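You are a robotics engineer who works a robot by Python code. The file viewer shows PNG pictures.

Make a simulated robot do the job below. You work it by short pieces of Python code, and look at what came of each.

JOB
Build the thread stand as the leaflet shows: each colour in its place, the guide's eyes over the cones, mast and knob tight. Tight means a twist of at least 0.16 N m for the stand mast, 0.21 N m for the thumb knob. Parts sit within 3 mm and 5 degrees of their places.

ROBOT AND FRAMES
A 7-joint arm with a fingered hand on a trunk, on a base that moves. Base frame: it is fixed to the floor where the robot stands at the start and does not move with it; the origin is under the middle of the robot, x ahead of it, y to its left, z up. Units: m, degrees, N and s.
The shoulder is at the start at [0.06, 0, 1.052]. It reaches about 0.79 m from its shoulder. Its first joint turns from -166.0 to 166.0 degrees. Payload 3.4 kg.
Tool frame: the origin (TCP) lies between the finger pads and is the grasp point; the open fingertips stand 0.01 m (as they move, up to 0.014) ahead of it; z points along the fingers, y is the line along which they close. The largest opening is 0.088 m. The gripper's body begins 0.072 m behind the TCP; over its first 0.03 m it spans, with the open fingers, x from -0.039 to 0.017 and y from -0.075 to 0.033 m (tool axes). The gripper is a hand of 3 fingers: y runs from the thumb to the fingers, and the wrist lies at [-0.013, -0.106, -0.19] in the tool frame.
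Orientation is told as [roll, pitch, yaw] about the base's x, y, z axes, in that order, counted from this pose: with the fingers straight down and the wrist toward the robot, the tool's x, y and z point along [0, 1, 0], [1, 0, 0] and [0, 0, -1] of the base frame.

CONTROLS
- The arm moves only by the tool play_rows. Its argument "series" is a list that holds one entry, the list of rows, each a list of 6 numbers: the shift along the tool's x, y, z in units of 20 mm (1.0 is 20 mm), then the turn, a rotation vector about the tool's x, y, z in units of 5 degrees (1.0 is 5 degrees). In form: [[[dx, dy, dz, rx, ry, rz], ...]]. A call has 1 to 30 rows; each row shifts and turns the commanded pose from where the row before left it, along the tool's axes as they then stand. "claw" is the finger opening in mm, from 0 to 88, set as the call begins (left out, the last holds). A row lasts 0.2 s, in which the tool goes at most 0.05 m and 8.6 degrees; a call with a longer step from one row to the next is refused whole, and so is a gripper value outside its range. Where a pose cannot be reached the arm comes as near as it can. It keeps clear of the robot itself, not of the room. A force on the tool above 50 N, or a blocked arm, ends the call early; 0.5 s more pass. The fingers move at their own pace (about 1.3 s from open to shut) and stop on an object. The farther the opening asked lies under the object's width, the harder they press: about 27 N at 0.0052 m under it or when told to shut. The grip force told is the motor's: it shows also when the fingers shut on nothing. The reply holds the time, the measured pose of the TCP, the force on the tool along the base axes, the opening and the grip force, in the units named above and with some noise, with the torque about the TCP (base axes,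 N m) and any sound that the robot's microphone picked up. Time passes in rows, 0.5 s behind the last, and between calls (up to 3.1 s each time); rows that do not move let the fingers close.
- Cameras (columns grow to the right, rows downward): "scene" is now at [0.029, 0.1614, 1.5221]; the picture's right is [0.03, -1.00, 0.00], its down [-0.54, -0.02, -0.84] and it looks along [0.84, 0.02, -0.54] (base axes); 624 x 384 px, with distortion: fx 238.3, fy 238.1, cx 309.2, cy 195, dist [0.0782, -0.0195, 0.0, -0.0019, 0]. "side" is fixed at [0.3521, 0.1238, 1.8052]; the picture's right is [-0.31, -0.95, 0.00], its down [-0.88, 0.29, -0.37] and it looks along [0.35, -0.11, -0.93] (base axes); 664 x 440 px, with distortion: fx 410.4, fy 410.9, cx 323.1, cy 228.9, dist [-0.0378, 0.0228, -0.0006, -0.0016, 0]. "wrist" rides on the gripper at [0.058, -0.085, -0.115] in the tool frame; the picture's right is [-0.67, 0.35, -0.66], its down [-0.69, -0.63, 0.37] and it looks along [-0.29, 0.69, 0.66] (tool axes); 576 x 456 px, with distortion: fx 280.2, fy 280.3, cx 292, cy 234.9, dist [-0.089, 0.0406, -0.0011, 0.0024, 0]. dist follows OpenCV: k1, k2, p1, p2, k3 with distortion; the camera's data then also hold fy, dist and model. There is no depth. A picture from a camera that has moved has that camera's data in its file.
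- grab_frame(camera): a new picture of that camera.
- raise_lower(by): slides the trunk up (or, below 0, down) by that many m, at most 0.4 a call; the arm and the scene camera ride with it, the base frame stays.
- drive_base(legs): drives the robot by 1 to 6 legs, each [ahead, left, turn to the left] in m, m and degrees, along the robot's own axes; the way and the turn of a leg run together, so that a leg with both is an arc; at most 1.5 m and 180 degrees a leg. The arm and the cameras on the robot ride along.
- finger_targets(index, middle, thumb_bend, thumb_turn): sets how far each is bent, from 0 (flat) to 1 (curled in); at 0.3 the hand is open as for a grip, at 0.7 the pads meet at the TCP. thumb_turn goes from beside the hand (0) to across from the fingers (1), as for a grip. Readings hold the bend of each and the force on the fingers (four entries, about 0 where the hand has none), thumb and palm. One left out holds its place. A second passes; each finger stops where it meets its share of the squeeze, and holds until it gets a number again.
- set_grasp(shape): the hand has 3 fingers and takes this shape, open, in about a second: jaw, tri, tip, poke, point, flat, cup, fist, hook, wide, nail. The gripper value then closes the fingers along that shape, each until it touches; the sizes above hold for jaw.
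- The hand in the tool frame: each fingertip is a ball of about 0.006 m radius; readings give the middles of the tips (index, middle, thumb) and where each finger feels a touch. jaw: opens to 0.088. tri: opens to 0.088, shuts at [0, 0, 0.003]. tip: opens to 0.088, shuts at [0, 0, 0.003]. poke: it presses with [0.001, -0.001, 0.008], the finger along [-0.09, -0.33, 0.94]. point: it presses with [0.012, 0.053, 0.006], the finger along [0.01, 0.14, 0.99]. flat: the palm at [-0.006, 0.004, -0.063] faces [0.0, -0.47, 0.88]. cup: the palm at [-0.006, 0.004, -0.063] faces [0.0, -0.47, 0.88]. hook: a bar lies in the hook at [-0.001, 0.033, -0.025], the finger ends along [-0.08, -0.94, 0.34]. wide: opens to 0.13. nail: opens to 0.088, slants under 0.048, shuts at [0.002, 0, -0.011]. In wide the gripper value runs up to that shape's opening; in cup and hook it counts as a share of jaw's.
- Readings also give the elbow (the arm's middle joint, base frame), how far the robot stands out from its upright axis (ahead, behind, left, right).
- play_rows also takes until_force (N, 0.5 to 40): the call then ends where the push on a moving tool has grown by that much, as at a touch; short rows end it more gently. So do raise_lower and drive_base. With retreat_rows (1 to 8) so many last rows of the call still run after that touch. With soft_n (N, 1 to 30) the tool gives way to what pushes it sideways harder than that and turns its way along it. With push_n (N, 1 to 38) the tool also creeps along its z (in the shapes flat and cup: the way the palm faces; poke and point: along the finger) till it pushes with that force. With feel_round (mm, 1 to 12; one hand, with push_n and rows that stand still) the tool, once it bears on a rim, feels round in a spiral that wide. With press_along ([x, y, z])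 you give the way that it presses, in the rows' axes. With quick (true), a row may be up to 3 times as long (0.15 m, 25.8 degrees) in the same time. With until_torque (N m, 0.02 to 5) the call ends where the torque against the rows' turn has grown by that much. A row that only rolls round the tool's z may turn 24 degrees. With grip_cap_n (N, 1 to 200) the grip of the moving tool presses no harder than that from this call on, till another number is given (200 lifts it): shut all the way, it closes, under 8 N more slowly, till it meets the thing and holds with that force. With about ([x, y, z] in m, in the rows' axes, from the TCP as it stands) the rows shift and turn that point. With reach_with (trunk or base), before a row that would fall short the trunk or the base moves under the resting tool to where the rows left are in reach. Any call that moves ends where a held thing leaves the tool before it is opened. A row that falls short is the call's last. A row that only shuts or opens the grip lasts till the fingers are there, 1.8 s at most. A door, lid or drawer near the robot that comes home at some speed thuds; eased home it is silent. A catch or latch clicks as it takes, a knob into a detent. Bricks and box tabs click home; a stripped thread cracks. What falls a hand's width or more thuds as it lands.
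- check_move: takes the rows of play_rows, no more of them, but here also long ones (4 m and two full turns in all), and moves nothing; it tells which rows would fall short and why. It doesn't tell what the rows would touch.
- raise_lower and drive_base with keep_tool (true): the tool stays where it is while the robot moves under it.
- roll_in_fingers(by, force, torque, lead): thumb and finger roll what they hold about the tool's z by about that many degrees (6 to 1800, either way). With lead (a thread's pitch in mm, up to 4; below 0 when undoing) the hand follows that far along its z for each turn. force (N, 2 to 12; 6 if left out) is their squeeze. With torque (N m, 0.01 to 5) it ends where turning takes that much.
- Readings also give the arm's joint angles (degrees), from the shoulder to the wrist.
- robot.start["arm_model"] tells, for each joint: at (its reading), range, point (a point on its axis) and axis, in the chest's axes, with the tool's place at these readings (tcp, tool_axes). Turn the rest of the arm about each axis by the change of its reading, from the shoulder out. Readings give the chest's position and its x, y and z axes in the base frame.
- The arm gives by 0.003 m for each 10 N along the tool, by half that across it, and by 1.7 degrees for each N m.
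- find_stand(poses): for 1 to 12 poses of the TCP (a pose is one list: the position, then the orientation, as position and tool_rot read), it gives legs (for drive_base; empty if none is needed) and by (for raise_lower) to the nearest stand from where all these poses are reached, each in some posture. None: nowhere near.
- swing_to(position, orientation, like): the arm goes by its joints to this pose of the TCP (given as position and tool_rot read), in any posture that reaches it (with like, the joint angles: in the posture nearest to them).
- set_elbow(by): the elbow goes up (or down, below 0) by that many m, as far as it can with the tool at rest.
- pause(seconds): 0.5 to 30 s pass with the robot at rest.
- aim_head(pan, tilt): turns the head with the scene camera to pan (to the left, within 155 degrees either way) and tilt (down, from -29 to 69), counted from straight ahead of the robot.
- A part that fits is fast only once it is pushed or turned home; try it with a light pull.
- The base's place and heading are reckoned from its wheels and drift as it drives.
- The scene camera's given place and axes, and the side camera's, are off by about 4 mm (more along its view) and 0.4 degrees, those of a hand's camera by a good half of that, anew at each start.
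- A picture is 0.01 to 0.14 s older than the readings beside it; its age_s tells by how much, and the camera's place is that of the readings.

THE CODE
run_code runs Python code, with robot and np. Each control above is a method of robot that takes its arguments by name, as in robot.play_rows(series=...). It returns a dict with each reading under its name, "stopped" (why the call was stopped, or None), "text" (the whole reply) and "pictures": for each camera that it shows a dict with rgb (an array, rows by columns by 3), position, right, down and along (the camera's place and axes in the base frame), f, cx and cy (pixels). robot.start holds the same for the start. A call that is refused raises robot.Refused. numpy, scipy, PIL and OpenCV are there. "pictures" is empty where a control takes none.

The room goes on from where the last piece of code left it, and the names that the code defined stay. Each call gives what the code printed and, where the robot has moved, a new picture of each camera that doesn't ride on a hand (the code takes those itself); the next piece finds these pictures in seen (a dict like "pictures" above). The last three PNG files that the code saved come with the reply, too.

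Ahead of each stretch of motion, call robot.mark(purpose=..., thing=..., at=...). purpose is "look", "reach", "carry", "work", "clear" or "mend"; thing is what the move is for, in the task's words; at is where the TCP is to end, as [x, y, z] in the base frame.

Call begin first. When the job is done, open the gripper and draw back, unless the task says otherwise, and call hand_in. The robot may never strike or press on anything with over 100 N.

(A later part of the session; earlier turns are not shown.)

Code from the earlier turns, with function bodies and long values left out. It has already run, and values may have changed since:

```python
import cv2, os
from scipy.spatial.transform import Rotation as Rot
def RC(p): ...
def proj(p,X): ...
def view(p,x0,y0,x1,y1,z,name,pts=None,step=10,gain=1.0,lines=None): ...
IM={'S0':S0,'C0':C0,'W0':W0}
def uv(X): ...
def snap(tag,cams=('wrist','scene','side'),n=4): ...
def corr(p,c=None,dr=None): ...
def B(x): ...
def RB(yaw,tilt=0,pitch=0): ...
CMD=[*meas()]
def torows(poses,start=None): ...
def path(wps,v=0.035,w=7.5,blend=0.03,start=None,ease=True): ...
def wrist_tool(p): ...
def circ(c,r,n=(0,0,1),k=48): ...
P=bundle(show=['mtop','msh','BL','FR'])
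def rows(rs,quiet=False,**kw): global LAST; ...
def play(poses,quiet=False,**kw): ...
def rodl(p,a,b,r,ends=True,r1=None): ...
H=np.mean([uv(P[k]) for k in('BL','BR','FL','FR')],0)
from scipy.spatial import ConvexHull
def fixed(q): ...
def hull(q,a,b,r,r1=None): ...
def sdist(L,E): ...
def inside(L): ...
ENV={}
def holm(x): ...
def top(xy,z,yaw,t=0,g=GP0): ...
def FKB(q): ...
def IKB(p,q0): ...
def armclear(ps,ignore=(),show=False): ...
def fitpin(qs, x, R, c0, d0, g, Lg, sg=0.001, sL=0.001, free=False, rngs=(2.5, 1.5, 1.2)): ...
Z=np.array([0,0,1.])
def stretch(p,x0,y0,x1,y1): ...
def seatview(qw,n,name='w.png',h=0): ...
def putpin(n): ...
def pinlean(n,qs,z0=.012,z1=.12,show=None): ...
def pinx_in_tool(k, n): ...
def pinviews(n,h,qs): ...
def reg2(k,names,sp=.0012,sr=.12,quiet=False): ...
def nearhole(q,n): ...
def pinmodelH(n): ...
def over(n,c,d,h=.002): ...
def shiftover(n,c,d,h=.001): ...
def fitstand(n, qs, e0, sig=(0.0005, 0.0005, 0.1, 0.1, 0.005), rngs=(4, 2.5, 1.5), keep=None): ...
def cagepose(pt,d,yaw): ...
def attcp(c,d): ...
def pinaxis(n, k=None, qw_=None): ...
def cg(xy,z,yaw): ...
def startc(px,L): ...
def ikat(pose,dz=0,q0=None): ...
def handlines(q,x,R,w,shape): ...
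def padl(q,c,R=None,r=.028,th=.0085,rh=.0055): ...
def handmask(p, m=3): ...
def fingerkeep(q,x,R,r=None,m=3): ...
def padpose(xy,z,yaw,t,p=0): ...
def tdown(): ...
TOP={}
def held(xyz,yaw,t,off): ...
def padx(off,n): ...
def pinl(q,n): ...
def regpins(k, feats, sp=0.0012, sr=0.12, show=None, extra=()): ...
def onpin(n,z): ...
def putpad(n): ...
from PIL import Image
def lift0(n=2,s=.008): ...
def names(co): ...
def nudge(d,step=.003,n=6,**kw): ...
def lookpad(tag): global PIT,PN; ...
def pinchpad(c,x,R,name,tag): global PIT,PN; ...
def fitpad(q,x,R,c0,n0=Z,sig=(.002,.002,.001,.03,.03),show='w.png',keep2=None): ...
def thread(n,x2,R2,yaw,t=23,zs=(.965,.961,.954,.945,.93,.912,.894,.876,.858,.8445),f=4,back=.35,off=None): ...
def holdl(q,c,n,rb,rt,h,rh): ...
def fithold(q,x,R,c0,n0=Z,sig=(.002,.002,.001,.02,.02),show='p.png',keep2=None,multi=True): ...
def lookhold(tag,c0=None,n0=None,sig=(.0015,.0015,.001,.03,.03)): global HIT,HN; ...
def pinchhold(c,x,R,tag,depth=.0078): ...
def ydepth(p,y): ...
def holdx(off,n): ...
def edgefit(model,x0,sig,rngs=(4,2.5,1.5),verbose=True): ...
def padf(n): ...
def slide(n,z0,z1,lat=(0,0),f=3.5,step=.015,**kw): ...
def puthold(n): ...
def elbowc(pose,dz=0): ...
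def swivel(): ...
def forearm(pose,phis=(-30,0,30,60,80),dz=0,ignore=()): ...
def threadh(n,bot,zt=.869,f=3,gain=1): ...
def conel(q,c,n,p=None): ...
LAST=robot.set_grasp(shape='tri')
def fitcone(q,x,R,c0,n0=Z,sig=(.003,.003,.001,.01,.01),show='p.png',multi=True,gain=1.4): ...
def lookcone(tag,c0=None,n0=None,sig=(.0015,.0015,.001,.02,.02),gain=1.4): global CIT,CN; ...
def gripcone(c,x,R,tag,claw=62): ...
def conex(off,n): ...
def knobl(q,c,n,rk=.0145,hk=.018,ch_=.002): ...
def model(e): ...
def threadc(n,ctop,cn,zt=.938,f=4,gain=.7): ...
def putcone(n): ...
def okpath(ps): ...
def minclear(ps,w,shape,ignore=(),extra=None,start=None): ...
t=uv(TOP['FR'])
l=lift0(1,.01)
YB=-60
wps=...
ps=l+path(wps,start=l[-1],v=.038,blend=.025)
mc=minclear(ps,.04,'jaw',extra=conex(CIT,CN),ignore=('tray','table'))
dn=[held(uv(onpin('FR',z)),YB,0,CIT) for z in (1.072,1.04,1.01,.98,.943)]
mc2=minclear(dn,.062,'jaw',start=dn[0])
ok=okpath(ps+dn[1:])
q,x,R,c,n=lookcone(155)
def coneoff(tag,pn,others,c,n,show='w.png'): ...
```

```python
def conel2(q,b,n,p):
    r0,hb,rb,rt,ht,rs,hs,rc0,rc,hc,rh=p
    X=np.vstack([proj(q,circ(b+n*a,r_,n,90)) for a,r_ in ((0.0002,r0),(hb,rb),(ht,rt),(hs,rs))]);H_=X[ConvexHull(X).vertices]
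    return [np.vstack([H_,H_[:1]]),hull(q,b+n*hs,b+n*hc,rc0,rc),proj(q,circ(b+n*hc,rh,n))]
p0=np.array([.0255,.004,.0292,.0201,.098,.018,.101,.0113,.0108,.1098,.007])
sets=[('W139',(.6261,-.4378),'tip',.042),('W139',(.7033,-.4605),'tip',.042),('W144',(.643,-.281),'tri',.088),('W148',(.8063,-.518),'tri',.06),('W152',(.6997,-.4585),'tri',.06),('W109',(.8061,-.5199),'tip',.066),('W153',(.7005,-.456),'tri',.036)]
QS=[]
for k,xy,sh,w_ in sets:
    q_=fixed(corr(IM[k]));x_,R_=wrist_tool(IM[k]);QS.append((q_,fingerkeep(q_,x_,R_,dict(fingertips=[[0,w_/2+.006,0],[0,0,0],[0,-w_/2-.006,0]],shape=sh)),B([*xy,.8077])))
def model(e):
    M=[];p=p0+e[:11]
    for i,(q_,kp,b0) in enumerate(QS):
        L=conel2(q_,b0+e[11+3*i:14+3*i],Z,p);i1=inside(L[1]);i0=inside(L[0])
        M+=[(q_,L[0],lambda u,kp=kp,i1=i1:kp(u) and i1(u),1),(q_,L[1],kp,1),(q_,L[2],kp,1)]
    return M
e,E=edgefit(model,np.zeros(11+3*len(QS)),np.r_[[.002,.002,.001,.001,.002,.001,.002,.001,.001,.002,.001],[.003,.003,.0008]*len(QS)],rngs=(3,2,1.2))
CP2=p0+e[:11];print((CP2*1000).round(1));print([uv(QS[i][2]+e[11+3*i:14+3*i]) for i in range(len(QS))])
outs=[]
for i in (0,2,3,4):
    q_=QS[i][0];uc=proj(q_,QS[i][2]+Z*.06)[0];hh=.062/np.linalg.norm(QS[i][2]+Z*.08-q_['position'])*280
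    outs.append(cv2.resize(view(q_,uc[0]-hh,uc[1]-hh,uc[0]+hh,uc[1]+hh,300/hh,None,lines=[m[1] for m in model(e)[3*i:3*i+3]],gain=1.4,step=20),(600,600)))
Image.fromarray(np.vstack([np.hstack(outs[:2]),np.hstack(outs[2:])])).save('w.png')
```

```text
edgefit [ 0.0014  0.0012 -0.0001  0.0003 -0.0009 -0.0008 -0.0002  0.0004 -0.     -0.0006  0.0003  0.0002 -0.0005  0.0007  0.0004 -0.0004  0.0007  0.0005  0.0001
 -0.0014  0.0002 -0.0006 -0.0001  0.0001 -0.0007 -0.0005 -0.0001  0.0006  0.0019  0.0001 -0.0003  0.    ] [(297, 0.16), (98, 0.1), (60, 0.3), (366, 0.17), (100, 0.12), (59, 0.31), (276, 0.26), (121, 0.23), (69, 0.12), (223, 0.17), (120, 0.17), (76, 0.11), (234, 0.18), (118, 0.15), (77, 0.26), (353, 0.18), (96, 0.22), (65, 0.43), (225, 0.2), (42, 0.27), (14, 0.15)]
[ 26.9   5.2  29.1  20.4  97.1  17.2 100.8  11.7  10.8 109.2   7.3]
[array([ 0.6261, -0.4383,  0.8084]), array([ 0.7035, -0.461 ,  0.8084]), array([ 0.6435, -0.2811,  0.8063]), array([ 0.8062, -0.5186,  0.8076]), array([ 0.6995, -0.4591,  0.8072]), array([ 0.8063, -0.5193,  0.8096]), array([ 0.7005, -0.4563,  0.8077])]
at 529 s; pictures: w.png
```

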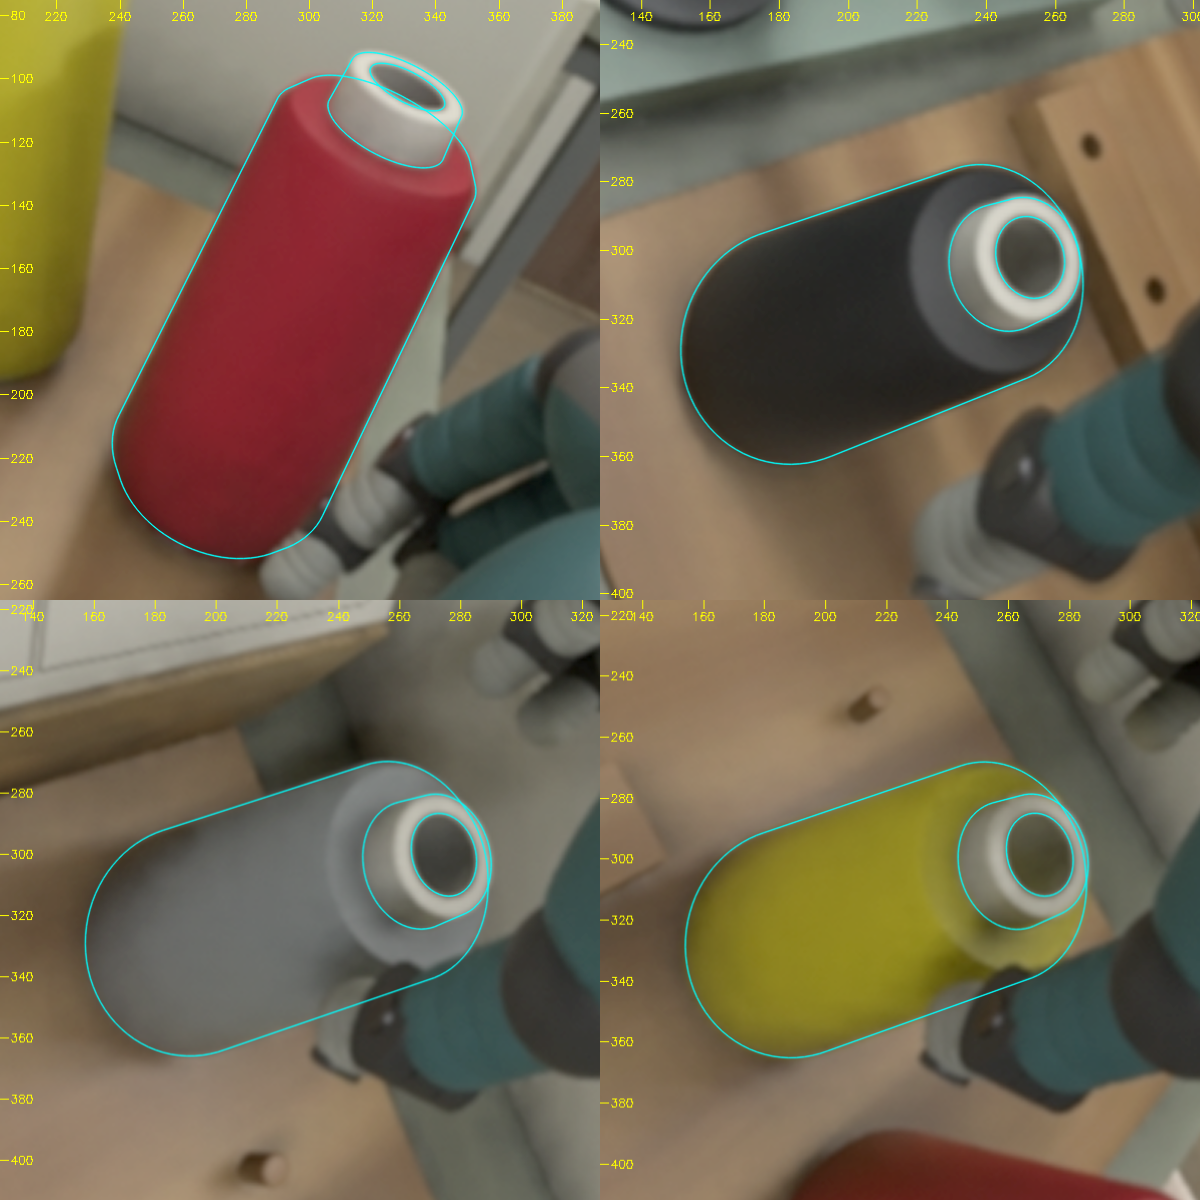

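```python
PADZ=.8345
def handkeep(k,w,sh):
    p=IM[k]
    if p['cam']!='wrist': return lambda u:True
    q_=fixed(corr(p));x_,R_=wrist_tool(p);f1=fingerkeep(q_,x_,R_,dict(fingertips=[[0,w/2+.006,0],[0,0,0],[0,-w/2-.006,0]],shape=sh))
    poly=np.array([[372,176],[400,176],[470,196],[576,262],[576,456],[515,456],[420,318],[330,300]],np.float32)
    return lambda u:f1(u) and cv2.pointPolygonTest(poly,(float(u[0]),float(u[1])),True)<-2
def inpoly(L,m=2):
    Lf=np.array(L,np.float32)
    return lambda u:cv2.pointPolygonTest(Lf,(float(u[0]),float(u[1])),True)<-m
def scenefit(pics,cones,off0=None,show=None,tilt=False,extra=None):
    # pics: [(key,w,shape,cones present)]
    names=list(cones);NC=4 if tilt else 2
    Q0=[fixed(corr(IM[p[0]])) for p in pics];HK=[handkeep(*p[:3]) for p in pics]
    ALL=['BL','BR','FL','FR']
    def mk(q0,e):
        q=dict(q0);q['position']=q0['position']+B(e[:3]);Rr=RC(q0)@Rot.from_rotvec(B(e[3:])).as_matrix().T;q['right'],q['down'],q['along']=Rr;return q
    def model(e):
        M=[];co={n:e[NC*i:NC*i+NC] for i,n in enumerate(names)};o=NC*len(names);po={n:e[o+2*i:o+2*i+2] for i,n in enumerate(ALL)};o+=8
        for j,p in enumerate(pics):
            q=mk(Q0[j],e[o+6*j:o+6*j+6]);hk=HK[j];ex=(extra or {}).get(p[0],lambda u:True);sil={};Ls={}
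            def vis(X): return ((X-q['position'])@q['along'])/np.linalg.norm(X-q['position'])>.55
            for n in ALL:
                b=np.r_[P[n][:2],PADZ]
                if not vis(b+Z*.05): continue
                if n in p[3]:
                    a=co[n];nn=Z+B([a[2],a[3],0]) if tilt else Z;Ls[n]=conel2(q,b+B([a[0],a[1],0]),nn/np.linalg.norm(nn),CP2)
                    X=np.vstack(Ls[n][:2]);sil[n]=X[ConvexHull(X).vertices]
                else: X=np.vstack([hull(q,b,b+Z*.04,.0175,.0125)]);sil[n]=X;sil[n+'p']=hull(q,b,TOP[n],.004)
            m0=B([H[0],H[1],.825]);zt=1.06 if q['cam']!='wrist' else min(1.06,q['position'][2]-.03)
            sil['m']=hull(q,m0,np.r_[m0[:2],zt],.006);sil['f']=hull(q,m0,m0+Z*.027,.0135)
            dist=lambda n:np.linalg.norm((m0 if n in'mf' else P[n[:2]])[:2]-q['position'][:2])
            out={n:inpoly(s,1.5 if q['cam']=='wrist' else .8) for n,s in sil.items()}
            def keep(ns,hk=hk,ex=ex,out=out,more=None):
                fs=[out[n] for n in ns]+([more] if more else []);return lambda u:hk(u) and ex(u) and all(f(u) for f in fs)
            for n in ALL:
                b=P[n]+B([*po[n],0])
                if not vis(b): continue
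                M.append((q,hull(q,b+Z*.0012,b+Z*.009,.0285),keep(list(sil)),.5))
                if n in Ls:
                    nr=[m for m in sil if m[:2]!=n and dist(m)<dist(n) and m!='f']
                    M+=[(q,Ls[n][0],keep(nr,more=inpoly(Ls[n][1],1.5)),.7),(q,Ls[n][1],keep(nr),.7)]
            nr=[m for m in sil if m not in'mf' and dist(m)<dist('m')]
            M+=[(q,L,keep(nr),.3) for L in rodl(q,m0+Z*.04,np.r_[m0[:2],zt-.01],.006,ends=False)]
            M.append((q,hull(q,m0+Z*.001,m0+Z*.026,.0135),keep(nr+['m']),.3))
        return M
    x0=np.zeros(NC*len(names)+8+6*len(pics))
    for i,n in enumerate(names):
        if off0 and n in off0: x0[NC*i:NC*i+2]=off0[n]
    sig=np.r_[([.003,.003,.005,.005][:NC])*len(names),[.0004]*8,([.0012]*3+[np.radians(.08)]*3)*len(pics)]
    e,E=edgefit(model,x0,sig,rngs=(3,1.8,1.1),verbose=False)
    res={n:e[NC*i:NC*i+NC] for i,n in enumerate(names)};o=NC*len(names)
    print('cones mm',{n:(v*1e3).round(1).tolist() for n,v in res.items()},'pads',(e[o:o+8]*1e3).round(1),'cams',[(e[o+8+6*j:o+11+6*j]*1e3).round(1).tolist() for j in range(len(pics))])
    if show:
        M=model(e);ims=[]
        for j,p in enumerate(pics):
            idx=[i for i,m in enumerate(M) if m[0]['rgb'] is Q0[j]['rgb']];pts=np.vstack([E[i] for i in idx]);lo=np.maximum(pts.min(0)-8,0);hi=pts.max(0)+8;s=max(hi-lo)
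            ims.append(cv2.resize(view(Q0[j],lo[0],lo[1],lo[0]+s,lo[1]+s,750/s,None,step=20,gain=1.5,lines=[M[i][1] for i in idx],pts=pts[::4]),(750,750)))
        while len(ims)>2 and len(ims)%2: ims.append(ims[0]*0)
        Image.fromarray(np.hstack(ims) if len(ims)<3 else np.vstack([np.hstack(ims[i:i+2]) for i in range(0,len(ims),2)])).save(show)
    return res
res=scenefit([('W155',.036,'tri',('FR','BR','BL'))],['FR','BR','BL'],off0={'FR':(.002,-.002),'BR':(-.001,-.002)},show='w.png')
res=scenefit([('W151',.036,'tri',('BR','BL'))],['BR','BL'],off0={'BR':(-.001,-.002)},show='p.png')
res=scenefit([('S152',0,'',('BR','BL'))],['BR','BL'],show='s.png')
```

```text
cones mm {'FR': [2.2, -2.1], 'BR': [0.1, -4.5], 'BL': [-2.1, 0.5]} pads [-0.2 -0.2  0.5  0.1 -0.4  0.   0.3 -0. ] cams [[0.2, 0.3, 1.7]]
cones mm {'BR': [-1.0, -2.0], 'BL': [-0.8, -0.1]} pads [-0.2  0.1  0.   0.  -0.1  0.1  0.1  0.1] cams [[0.6, -0.8, 0.7]]
cones mm {'BR': [-2.7, -0.8], 'BL': [-4.3, 1.5]} pads [-0.  -0.   0.  -0.  -0.   0.1  0.1 -0. ] cams [[0.4, 0.0, -0.0]]
at 529 s; pictures: w.png, p.png, s.png
```

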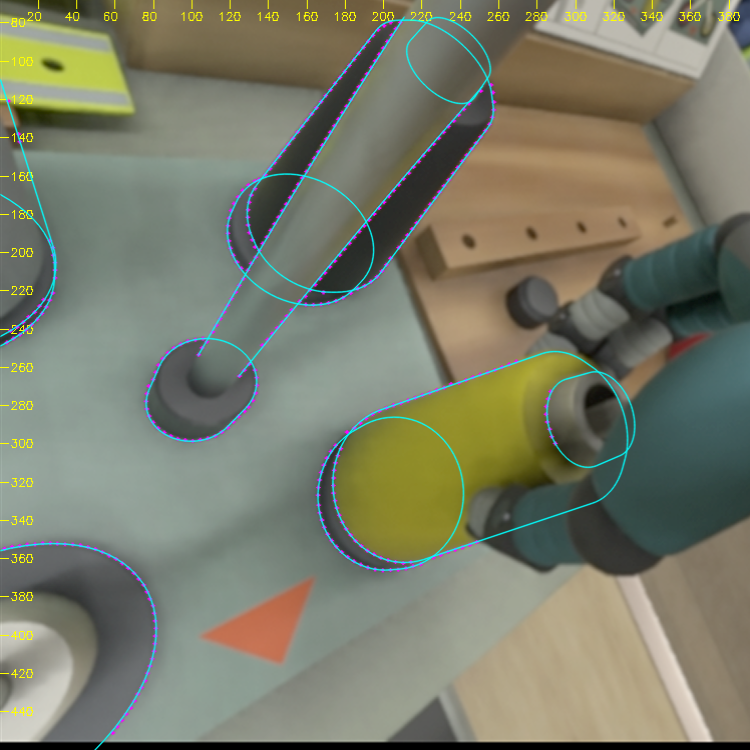

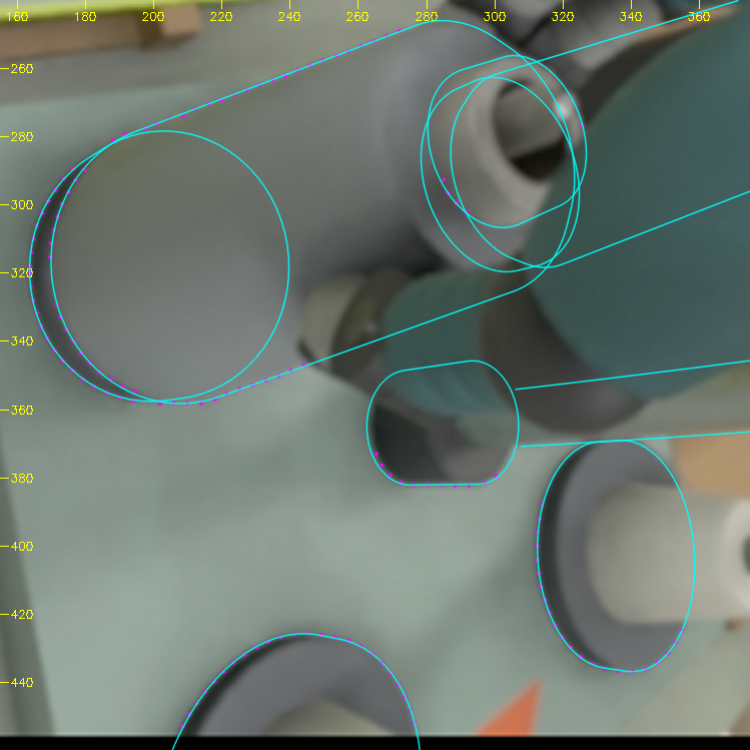

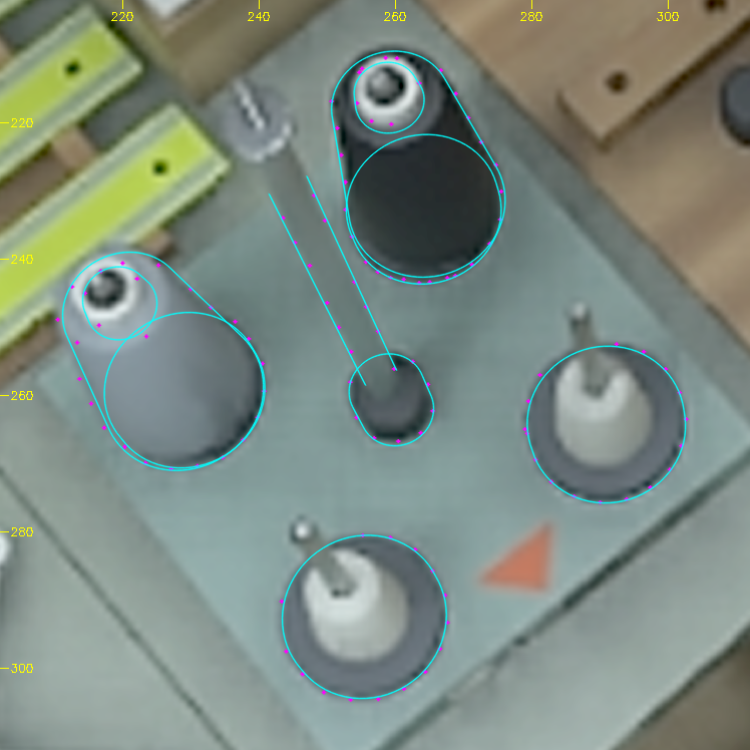

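```python
def recentre(off,g=1.0):
    xa,Ra=CMD;d=-B([off[0],off[1],0])*g
    return play([(xa+d*.4+Z*.0012,Ra),(xa+d+Z*.001,Ra),(xa+d-Z*.0008,Ra)])
r=recentre((.0022,-.0021))
snap(156,('wrist',),n=6)
res=scenefit([('W156',.036,'tri',('FR','BR','BL'))],['FR','BR','BL'],off0={'FR':(.0005,-.0005),'BR':(0,-.003),'BL':(-.001,0)},show='w.png',tilt=True)
```

```text
t 530.3 uv [ 0.6478 -0.1699  0.9212] rot [ -0.2  -0.2 -60.1] F [ 0.7 -0.6  3.3] T [-0.022 -0.001  0.02 ] w 0.0345 gf 11.7 ff [5.2, 7.7, 0.0, 0.0, 10.5, 0.0] q [-65.1, 24.0, -45.8, 113.9, -27.5, 47.5, 101.4] stopped: None
   | touch: [[0.0065, 0.018, 0.0039], [-0.0082, 0.0177, 0.0026], [-0.001, -0.0228, 0.0028]]
   | joints allow a turn about the tool's z of: [130.0, -50.0]
    cam [ 0.6485 -0.1699  0.9188] [ -0.21  -0.09 -60.07]    fk [ 0.651  -0.1699  0.9213] [ -0.25  -0.15 -60.13]    fused [ 0.6491 -0.1699  0.9204] [ -0.22  -0.15 -60.1 ]
    aim [ 0.6503 -0.1714  0.9204]
cones mm {'FR': [0.2, 0.5, -4.6, 4.6], 'BR': [0.1, -4.6, 1.3, -2.2], 'BL': [-1.7, -0.3, -0.9, -6.2]} pads [-0.2 -0.2  0.4  0.1 -0.4  0.   0.2  0.1] cams [[0.9, -0.5, 3.1]]
at 530 s; pictures: scene, side, w.png
```

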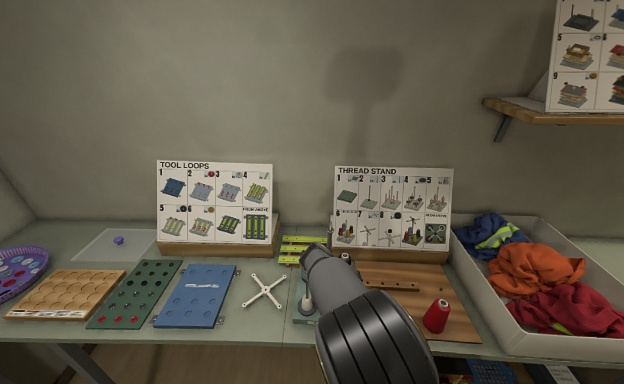

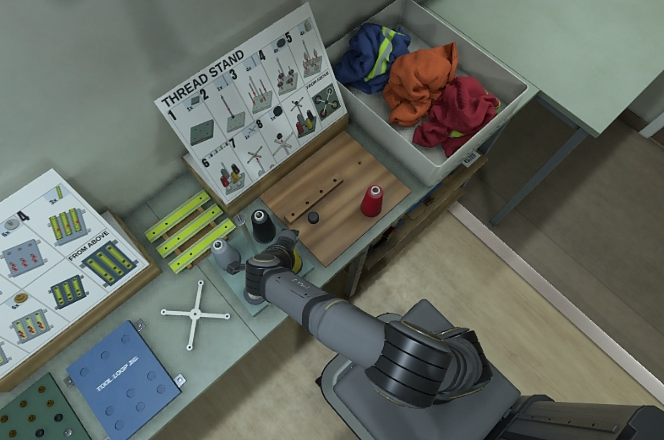

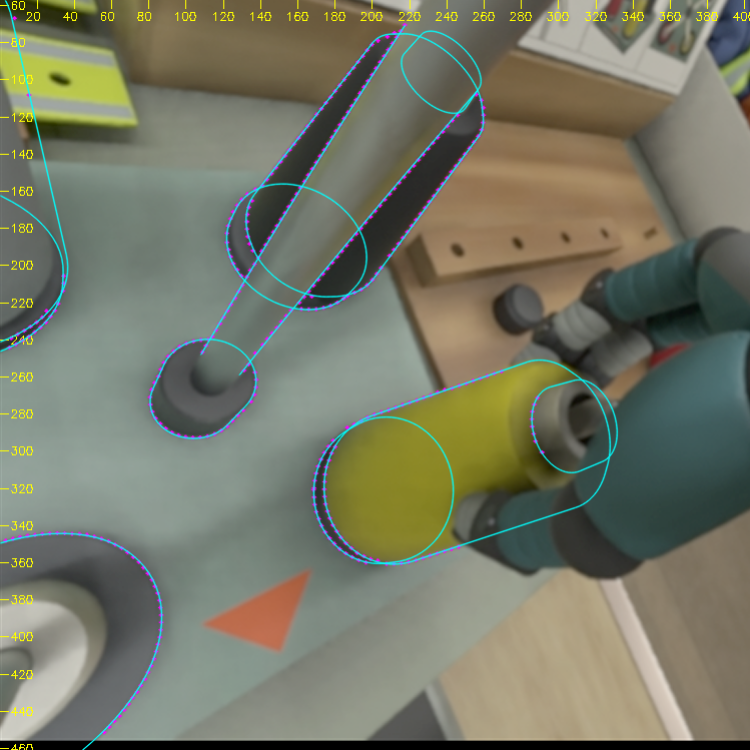

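```python
putcone('FR')
xa,Ra=CMD
bk=uv(P['BR'])[:2]+[0,-.004]
hov=top(bk,.952,32)
wps=[(xa+B([0,0,.035]),Ra),(xa+B([-.002,-.012,.062]),RB(-55)),top((.675,-.215),.99,-15),top((.735,-.205),.987,24),top(bk,.975,32),hov]
ps=path(wps,v=.035,w=8,blend=.015)
mc=minclear(ps,.06,'jaw');ok=okpath(ps)
for p_ in ps[-4:]: print(forearm(p_))
```

```text
clearance [(8.2, 'coneFR', 'tip', 0), (9.5, 'coneBR', 'tip', 14), (20.0, 'pinBR', 'tip', 13), (24.0, 'pinFR', 'tip', 1), (49.4, 'collar', 'cam', 1)]
15 every row is in reach
d0.398 -30:106mast/j47 0:106mast/j34 30:106mast/j35 60:106mast/j49 80:106mast/j62
d0.418 -30:97mast/j51 0:97mast/j37 30:97mast/j36 60:97mast/j48 80:97mast/j60
d0.432 -30:80mast/j52 0:80mast/j38 30:80mast/j36 60:80mast/j46 80:80mast/j57
d0.429 -30:77mast/j51 0:77mast/j37 30:77mast/j34 60:77mast/j45 80:77mast/j56
at 530 s; pictures: scene, side
```

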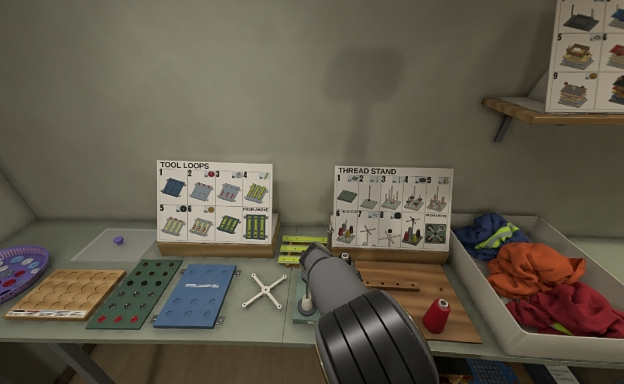

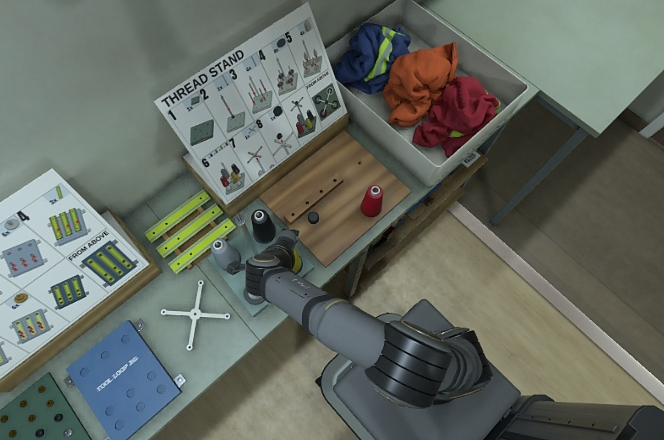

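```python
robot.mark(purpose='mend',thing='black thread cone, off its pin axis',at=[float(v) for v in top(bk,.921,32)[0]])
r=rows([[0]*6]+torows(ps),claw=60)
snap(157,n=6)
res=scenefit([('W157',.06,'tri',('FR','BR','BL'))],['FR','BR','BL'],off0={'FR':(.0003,.0003),'BR':(0,-.004),'BL':(-.001,0)},show='w.png',tilt=True)
view(IM['W157'],0,0,576,456,2,'p.png',step=20,gain=1.4);
```

```text
t 535.5 uv [ 0.7562 -0.1806  0.9508] rot [ 0.   0.  31.8] F [-0.3  0.3  0.3] T [0.026 0.01  0.   ] w 0.0596 gf 0.2 ff [0.0, 0.0, 0.1, 0.0, 0.1, 0.0] q [-15.8, 25.6, -21.0, 97.8, 51.8, 36.1, -69.5] stopped: None
   | joints allow a turn about the tool's z of: [150.0, -80.0]
    cam [ 0.7563 -0.1799  0.9501] [-0.09  0.01 31.83]    fk [ 0.7578 -0.1799  0.9509] [ 0.05  0.08 31.69]    fused [ 0.7568 -0.1802  0.9506] [-0.01  0.03 31.77]
cones mm {'FR': [0.1, 2.0, -2.8, -9.1], 'BR': [-0.2, -1.8, -4.8, 1.4], 'BL': [-3.6, -1.4, -2.5, 4.7]} pads [-0.1 -0.1  0.2 -0.1 -0.   0.4 -0.  -0. ] cams [[-0.5, -0.1, 1.8]]
at 535 s; pictures: scene, side, w.png, p.png
```

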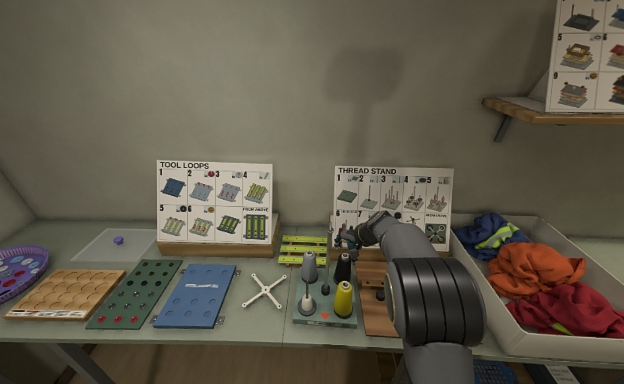

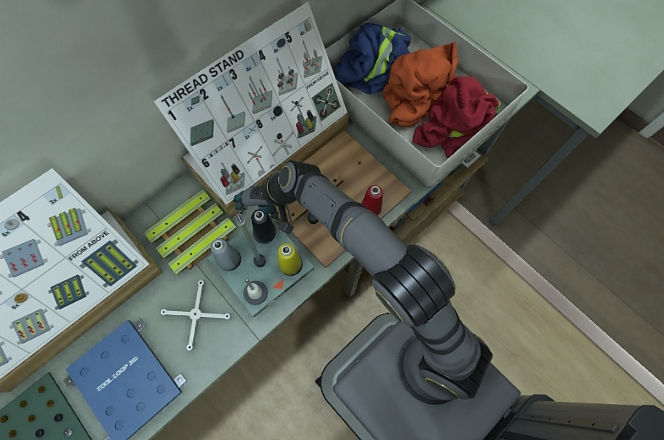

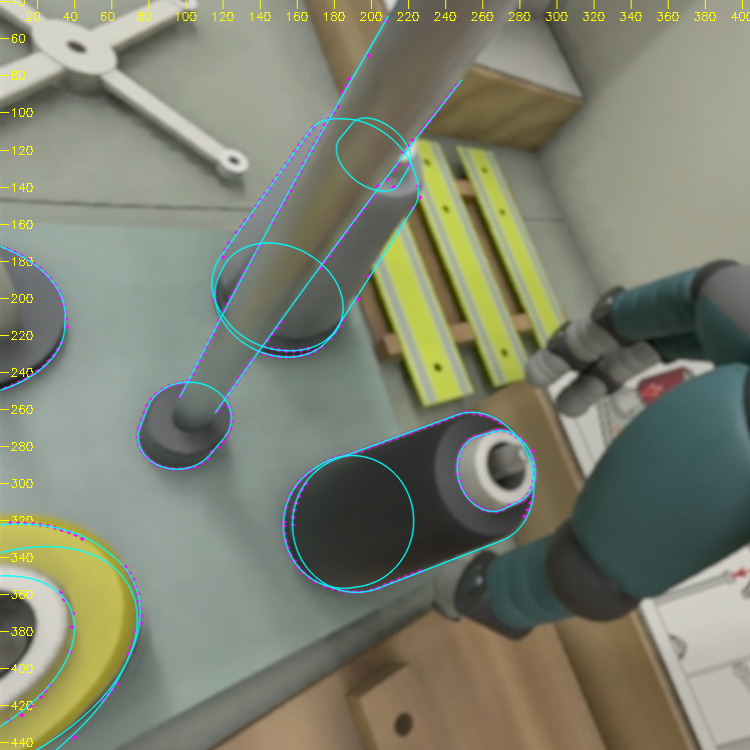

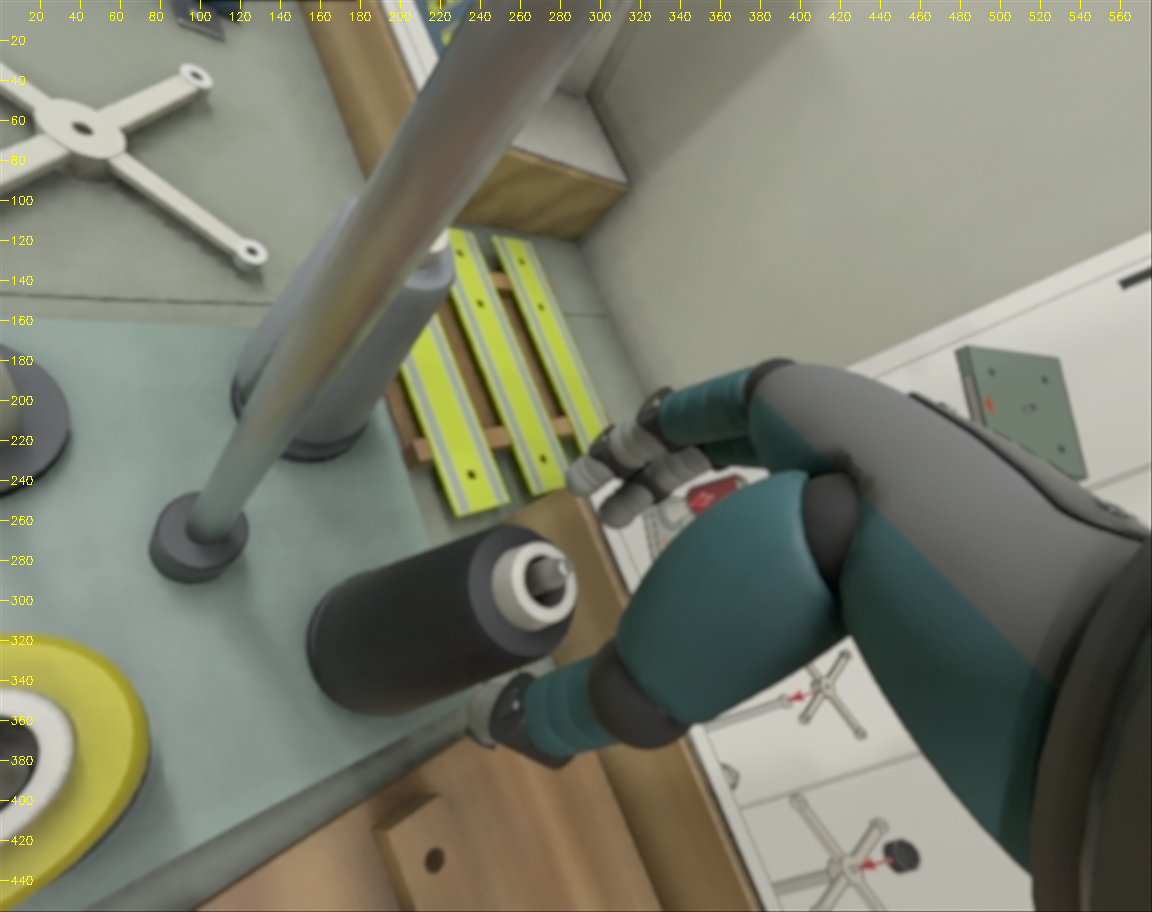

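```python
res=scenefit([('W157',.06,'tri',('FR','BR','BL')),('W156',.036,'tri',('FR','BR','BL')),('W155',.036,'tri',('BR','BL'))][:2],['FR','BR','BL'],off0={'FR':(.0003,.0003),'BR':(0,-.003),'BL':(-.002,0)},show='w.png')
q=fixed(corr(IM['W157']))
a=view(q,235,255,305,325,9,None,step=10,gain=1.3)
b=view(q,140,270,240,370,6.3,None,step=10,gain=2.2)
Image.fromarray(np.hstack([a[:630],b[:630]])).save('p.png')
a=view(q,100,160,220,250,6,None,step=10,gain=1.6)
b=view(IM['W156'],110,140,230,230,6,None,step=10,gain=2.0)
Image.fromarray(np.hstack([a,b])).save('s.png')
```

```text
cones mm {'FR': [-0.3, 0.5], 'BR': [-1.2, -2.7], 'BL': [-2.6, 0.4]} pads [-0.2 -0.4  0.3  0.1 -0.7  0.1  0.1  0.1] cams [[-1.4, -1.0, 2.2], [0.5, -0.1, 3.2]]
at 535 s; pictures: w.png, p.png, s.png
```

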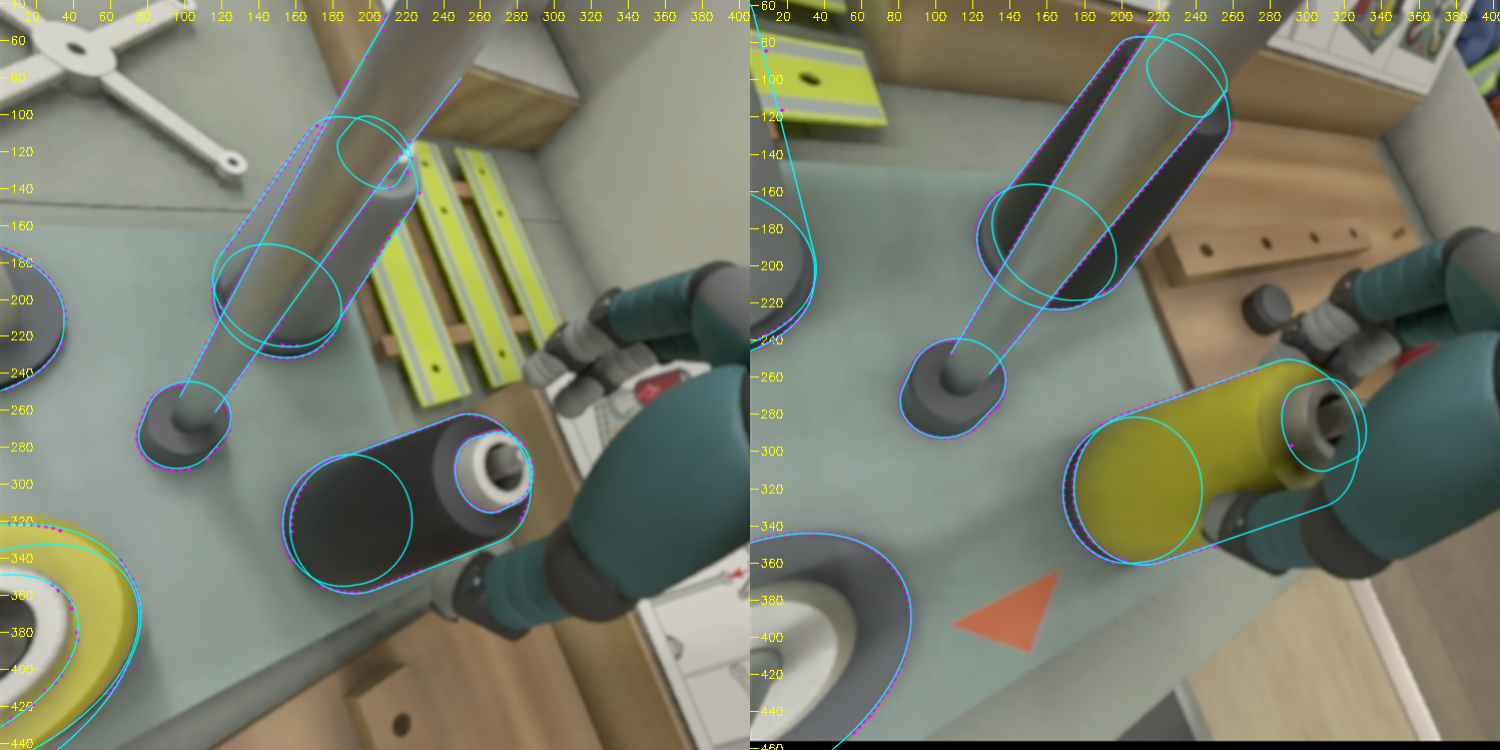

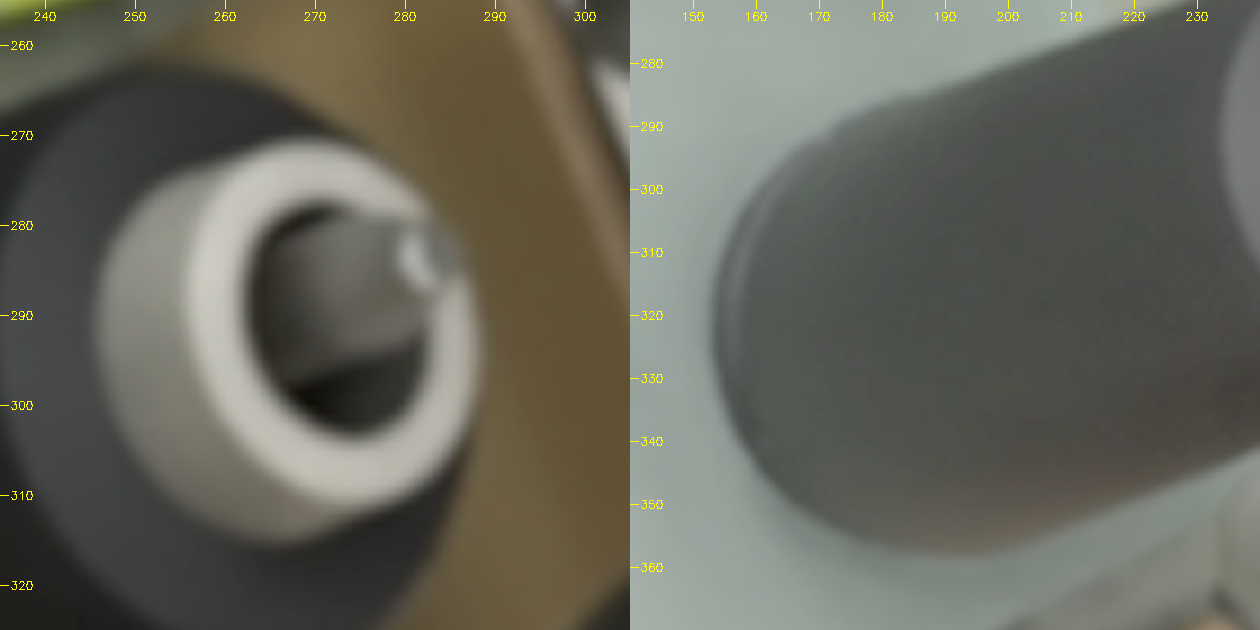

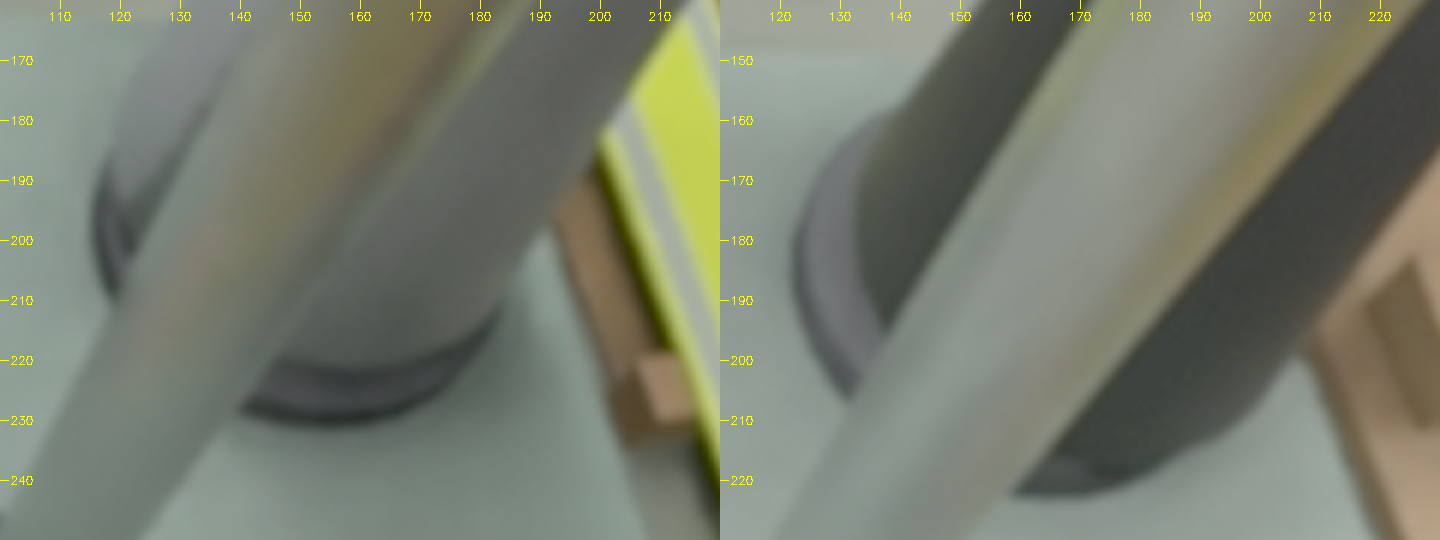

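```python
q_=QS[0][0];b_=B([.6261,-.4383,.8084]);b2=B([.7035,-.461,.8084])
a=view(q_,225,185,325,265,7,None,step=10,gain=1.8,lines=[conel2(q_,b_,Z,CP2)[0]])
b=view(q_,145,135,245,215,7,None,step=10,gain=1.8,lines=[conel2(q_,b2,Z,CP2)[0]])
a2=view(q_,225,185,325,265,7,None,step=10,gain=1.8)
b2_=view(q_,145,135,245,215,7,None,step=10,gain=1.8)
Image.fromarray(np.vstack([np.hstack([a,b]),np.hstack([a2,b2_])])).save('p.png')
```

```text
at 535 s; pictures: p.png
```

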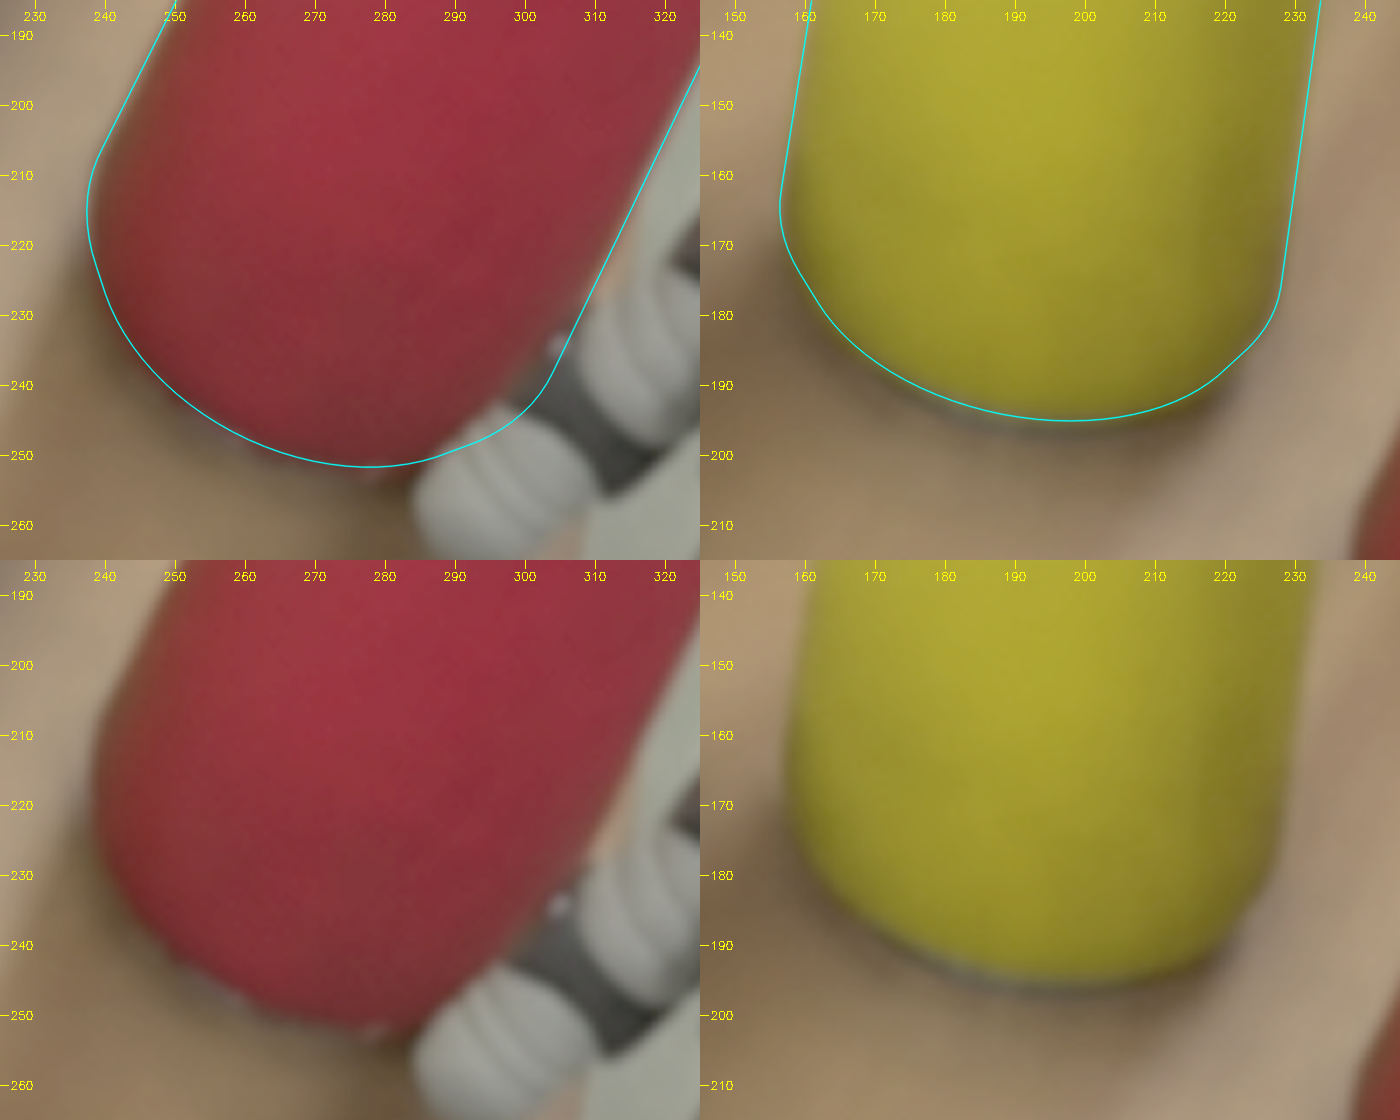

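```python
def conel2(q,b,n,p):
    r0,hb,rb,rt,ht,rs,hs,rc0,rc,hc,rh,h0=p
    X=np.vstack([proj(q,circ(b+n*a,r_,n,90)) for a,r_ in ((h0,r0),(hb,rb),(ht,rt),(hs,rs))]);H_=X[ConvexHull(X).vertices]
    return [np.vstack([H_,H_[:1]]),hull(q,b+n*hs,b+n*hc,rc0,rc),proj(q,circ(b+n*hc,rh,n))]
p0=np.array([.026,.0095,.0283,.0199,.0985,.0168,.102,.0114,.0105,.1105,.0071,.005])
cpos={'r':(.626,-.4335),'y':(.7012,-.4565),'k':(.6425,-.2815),'g':(.8062,-.5165)}
sets=[('W139','r','tip',.042,0),('W139','y','tip',.042,0),('W115','y','tip',.066,0),('W152','y','tri',.06,0),('W144','k','tri',.088,0),('W126','k','tip',.04,1),('W148','g','tri',.06,0),('W109','g','tip',.066,0),('W115','g','tip',.066,0)]
pk_=sorted({s[0] for s in sets});cn_=list(cpos)
QQ={k:fixed(corr(IM[k])) for k in pk_};HKs={s[0]:handkeep(s[0],s[3],s[2]) for s in sets}
def model(e):
    M=[];p=p0+e[:12]
    for k,cn,sh,w_,toponly in sets:
        q_=dict(QQ[k]);j=pk_.index(k);q_['position']=q_['position']+B(e[20+3*j:23+3*j]);i=cn_.index(cn)
        L=conel2(q_,B([*(np.array(cpos[cn])+e[12+2*i:14+2*i]),.8077]),Z,p);i1=inpoly(L[1]);kp=HKs[k]
        M+=[(q_,L[0],lambda u,kp=kp,i1=i1:kp(u) and i1(u),.5 if not toponly else .1),(q_,L[1],kp,.5),(q_,L[2],kp,.3)]
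    return M
e,E=edgefit(model,np.zeros(20+3*len(pk_)),np.r_[[.002,.003,.001,.001,.002,.001,.002,.001,.001,.002,.001,.003],[.003]*8,[.0009]*3*len(pk_)],rngs=(5,3,2,1.2),verbose=False)
CP2=p0+e[:12];print((CP2*1000).round(1));print({cn:np.array(cpos[cn])+e[12+2*i:14+2*i] for i,cn in enumerate(cn_)});print({k:(e[20+3*j:23+3*j]*1e3).round(1).tolist() for j,k in enumerate(pk_)})
print([(len(a),round(float(np.median(np.abs(sdist(m[1],a)))),2)) for m,a in zip(model(e),E) if len(a)])
```

```text
[ 27.5   9.1  28.5  19.9  98.8  16.7 102.3  11.4  10.5 110.6   7.1   5.6]
{'r': array([ 0.626 , -0.4342]), 'y': array([ 0.7017, -0.4565]), 'k': array([ 0.6422, -0.2812]), 'g': array([ 0.8069, -0.5167])}
{'W109': [-0.4, -0.8, -1.1], 'W115': [-1.4, -0.1, 0.9], 'W126': [-0.8, 0.3, 2.3], 'W139': [-0.4, 0.4, -0.7], 'W144': [0.8, -0.3, -0.1], 'W148': [0.4, -0.1, -0.9], 'W152': [1.6, 0.7, -0.6]}
[(298, 0.19), (91, 0.11), (60, 0.31), (366, 0.19), (94, 0.1), (60, 0.27), (232, 0.22), (85, 0.09), (56, 0.27), (233, 0.16), (117, 0.15), (77, 0.26), (276, 0.25), (120, 0.34), (69, 0.16), (26, 0.75), (94, 0.45), (21, 0.48), (225, 0.19), (120, 0.16), (76, 0.19), (354, 0.2), (94, 0.24), (65, 0.49), (253, 0.14), (61, 0.26), (24, 0.34)]
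at 535 s; pictures: none, as the robot has not moved
```

```python
A3=('FR','BR','BL');o0={'FR':(0,.0005),'BR':(-.002,-.002),'BL':(0,.001)}
res=scenefit([('W157',.06,'tri',A3)],list(A3),off0=o0)
res=scenefit([('W156',.036,'tri',A3)],list(A3),off0=o0)
res=scenefit([('W151',.036,'tri',('BR','BL'))],['BL','BR'],off0=o0)
res=scenefit([('W154',.036,'tri',('BR','BL'))],['BL','BR'],off0=o0,extra={'W154':lambda u:u[0]<172 or u[1]<245})
res=scenefit([('W157',.06,'tri',A3),('W156',.036,'tri',A3)],list(A3),off0=o0,show='w.png')
```

```text
cones mm {'FR': [-0.4, 1.7], 'BR': [-2.2, -1.5], 'BL': [-0.6, 3.0]} pads [-0.3 -0.2  0.1 -0.   0.   0.4 -0.  -0. ] cams [[-0.5, -0.1, 1.4]]
cones mm {'FR': [0.3, 2.5], 'BR': [-1.7, -2.5], 'BL': [0.8, 0.8]} pads [-0.2 -0.4  0.4  0.2 -0.4  0.   0.3  0.1] cams [[1.1, -0.7, 3.0]]
cones mm {'BL': [-1.0, 1.8], 'BR': [-2.0, -2.0]} pads [-0.3  0.   0.  -0.  -0.   0.1  0.2  0.1] cams [[0.5, -0.9, 0.4]]
cones mm {'BL': [-0.6, 2.3], 'BR': [-2.2, -2.0]} pads [-0.1 -0.4  0.3  0.2 -0.4  0.1  0.4  0.3] cams [[-0.3, 0.1, 0.6]]
cones mm {'FR': [-0.3, 1.5], 'BR': [-2.4, -1.8], 'BL': [-1.0, 2.4]} pads [-0.5 -0.3  0.1  0.2 -0.5  0.3  0.2  0.4] cams [[-0.4, -0.2, 1.4], [0.4, 0.1, 2.0]]
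at 535 s; pictures: w.png
```

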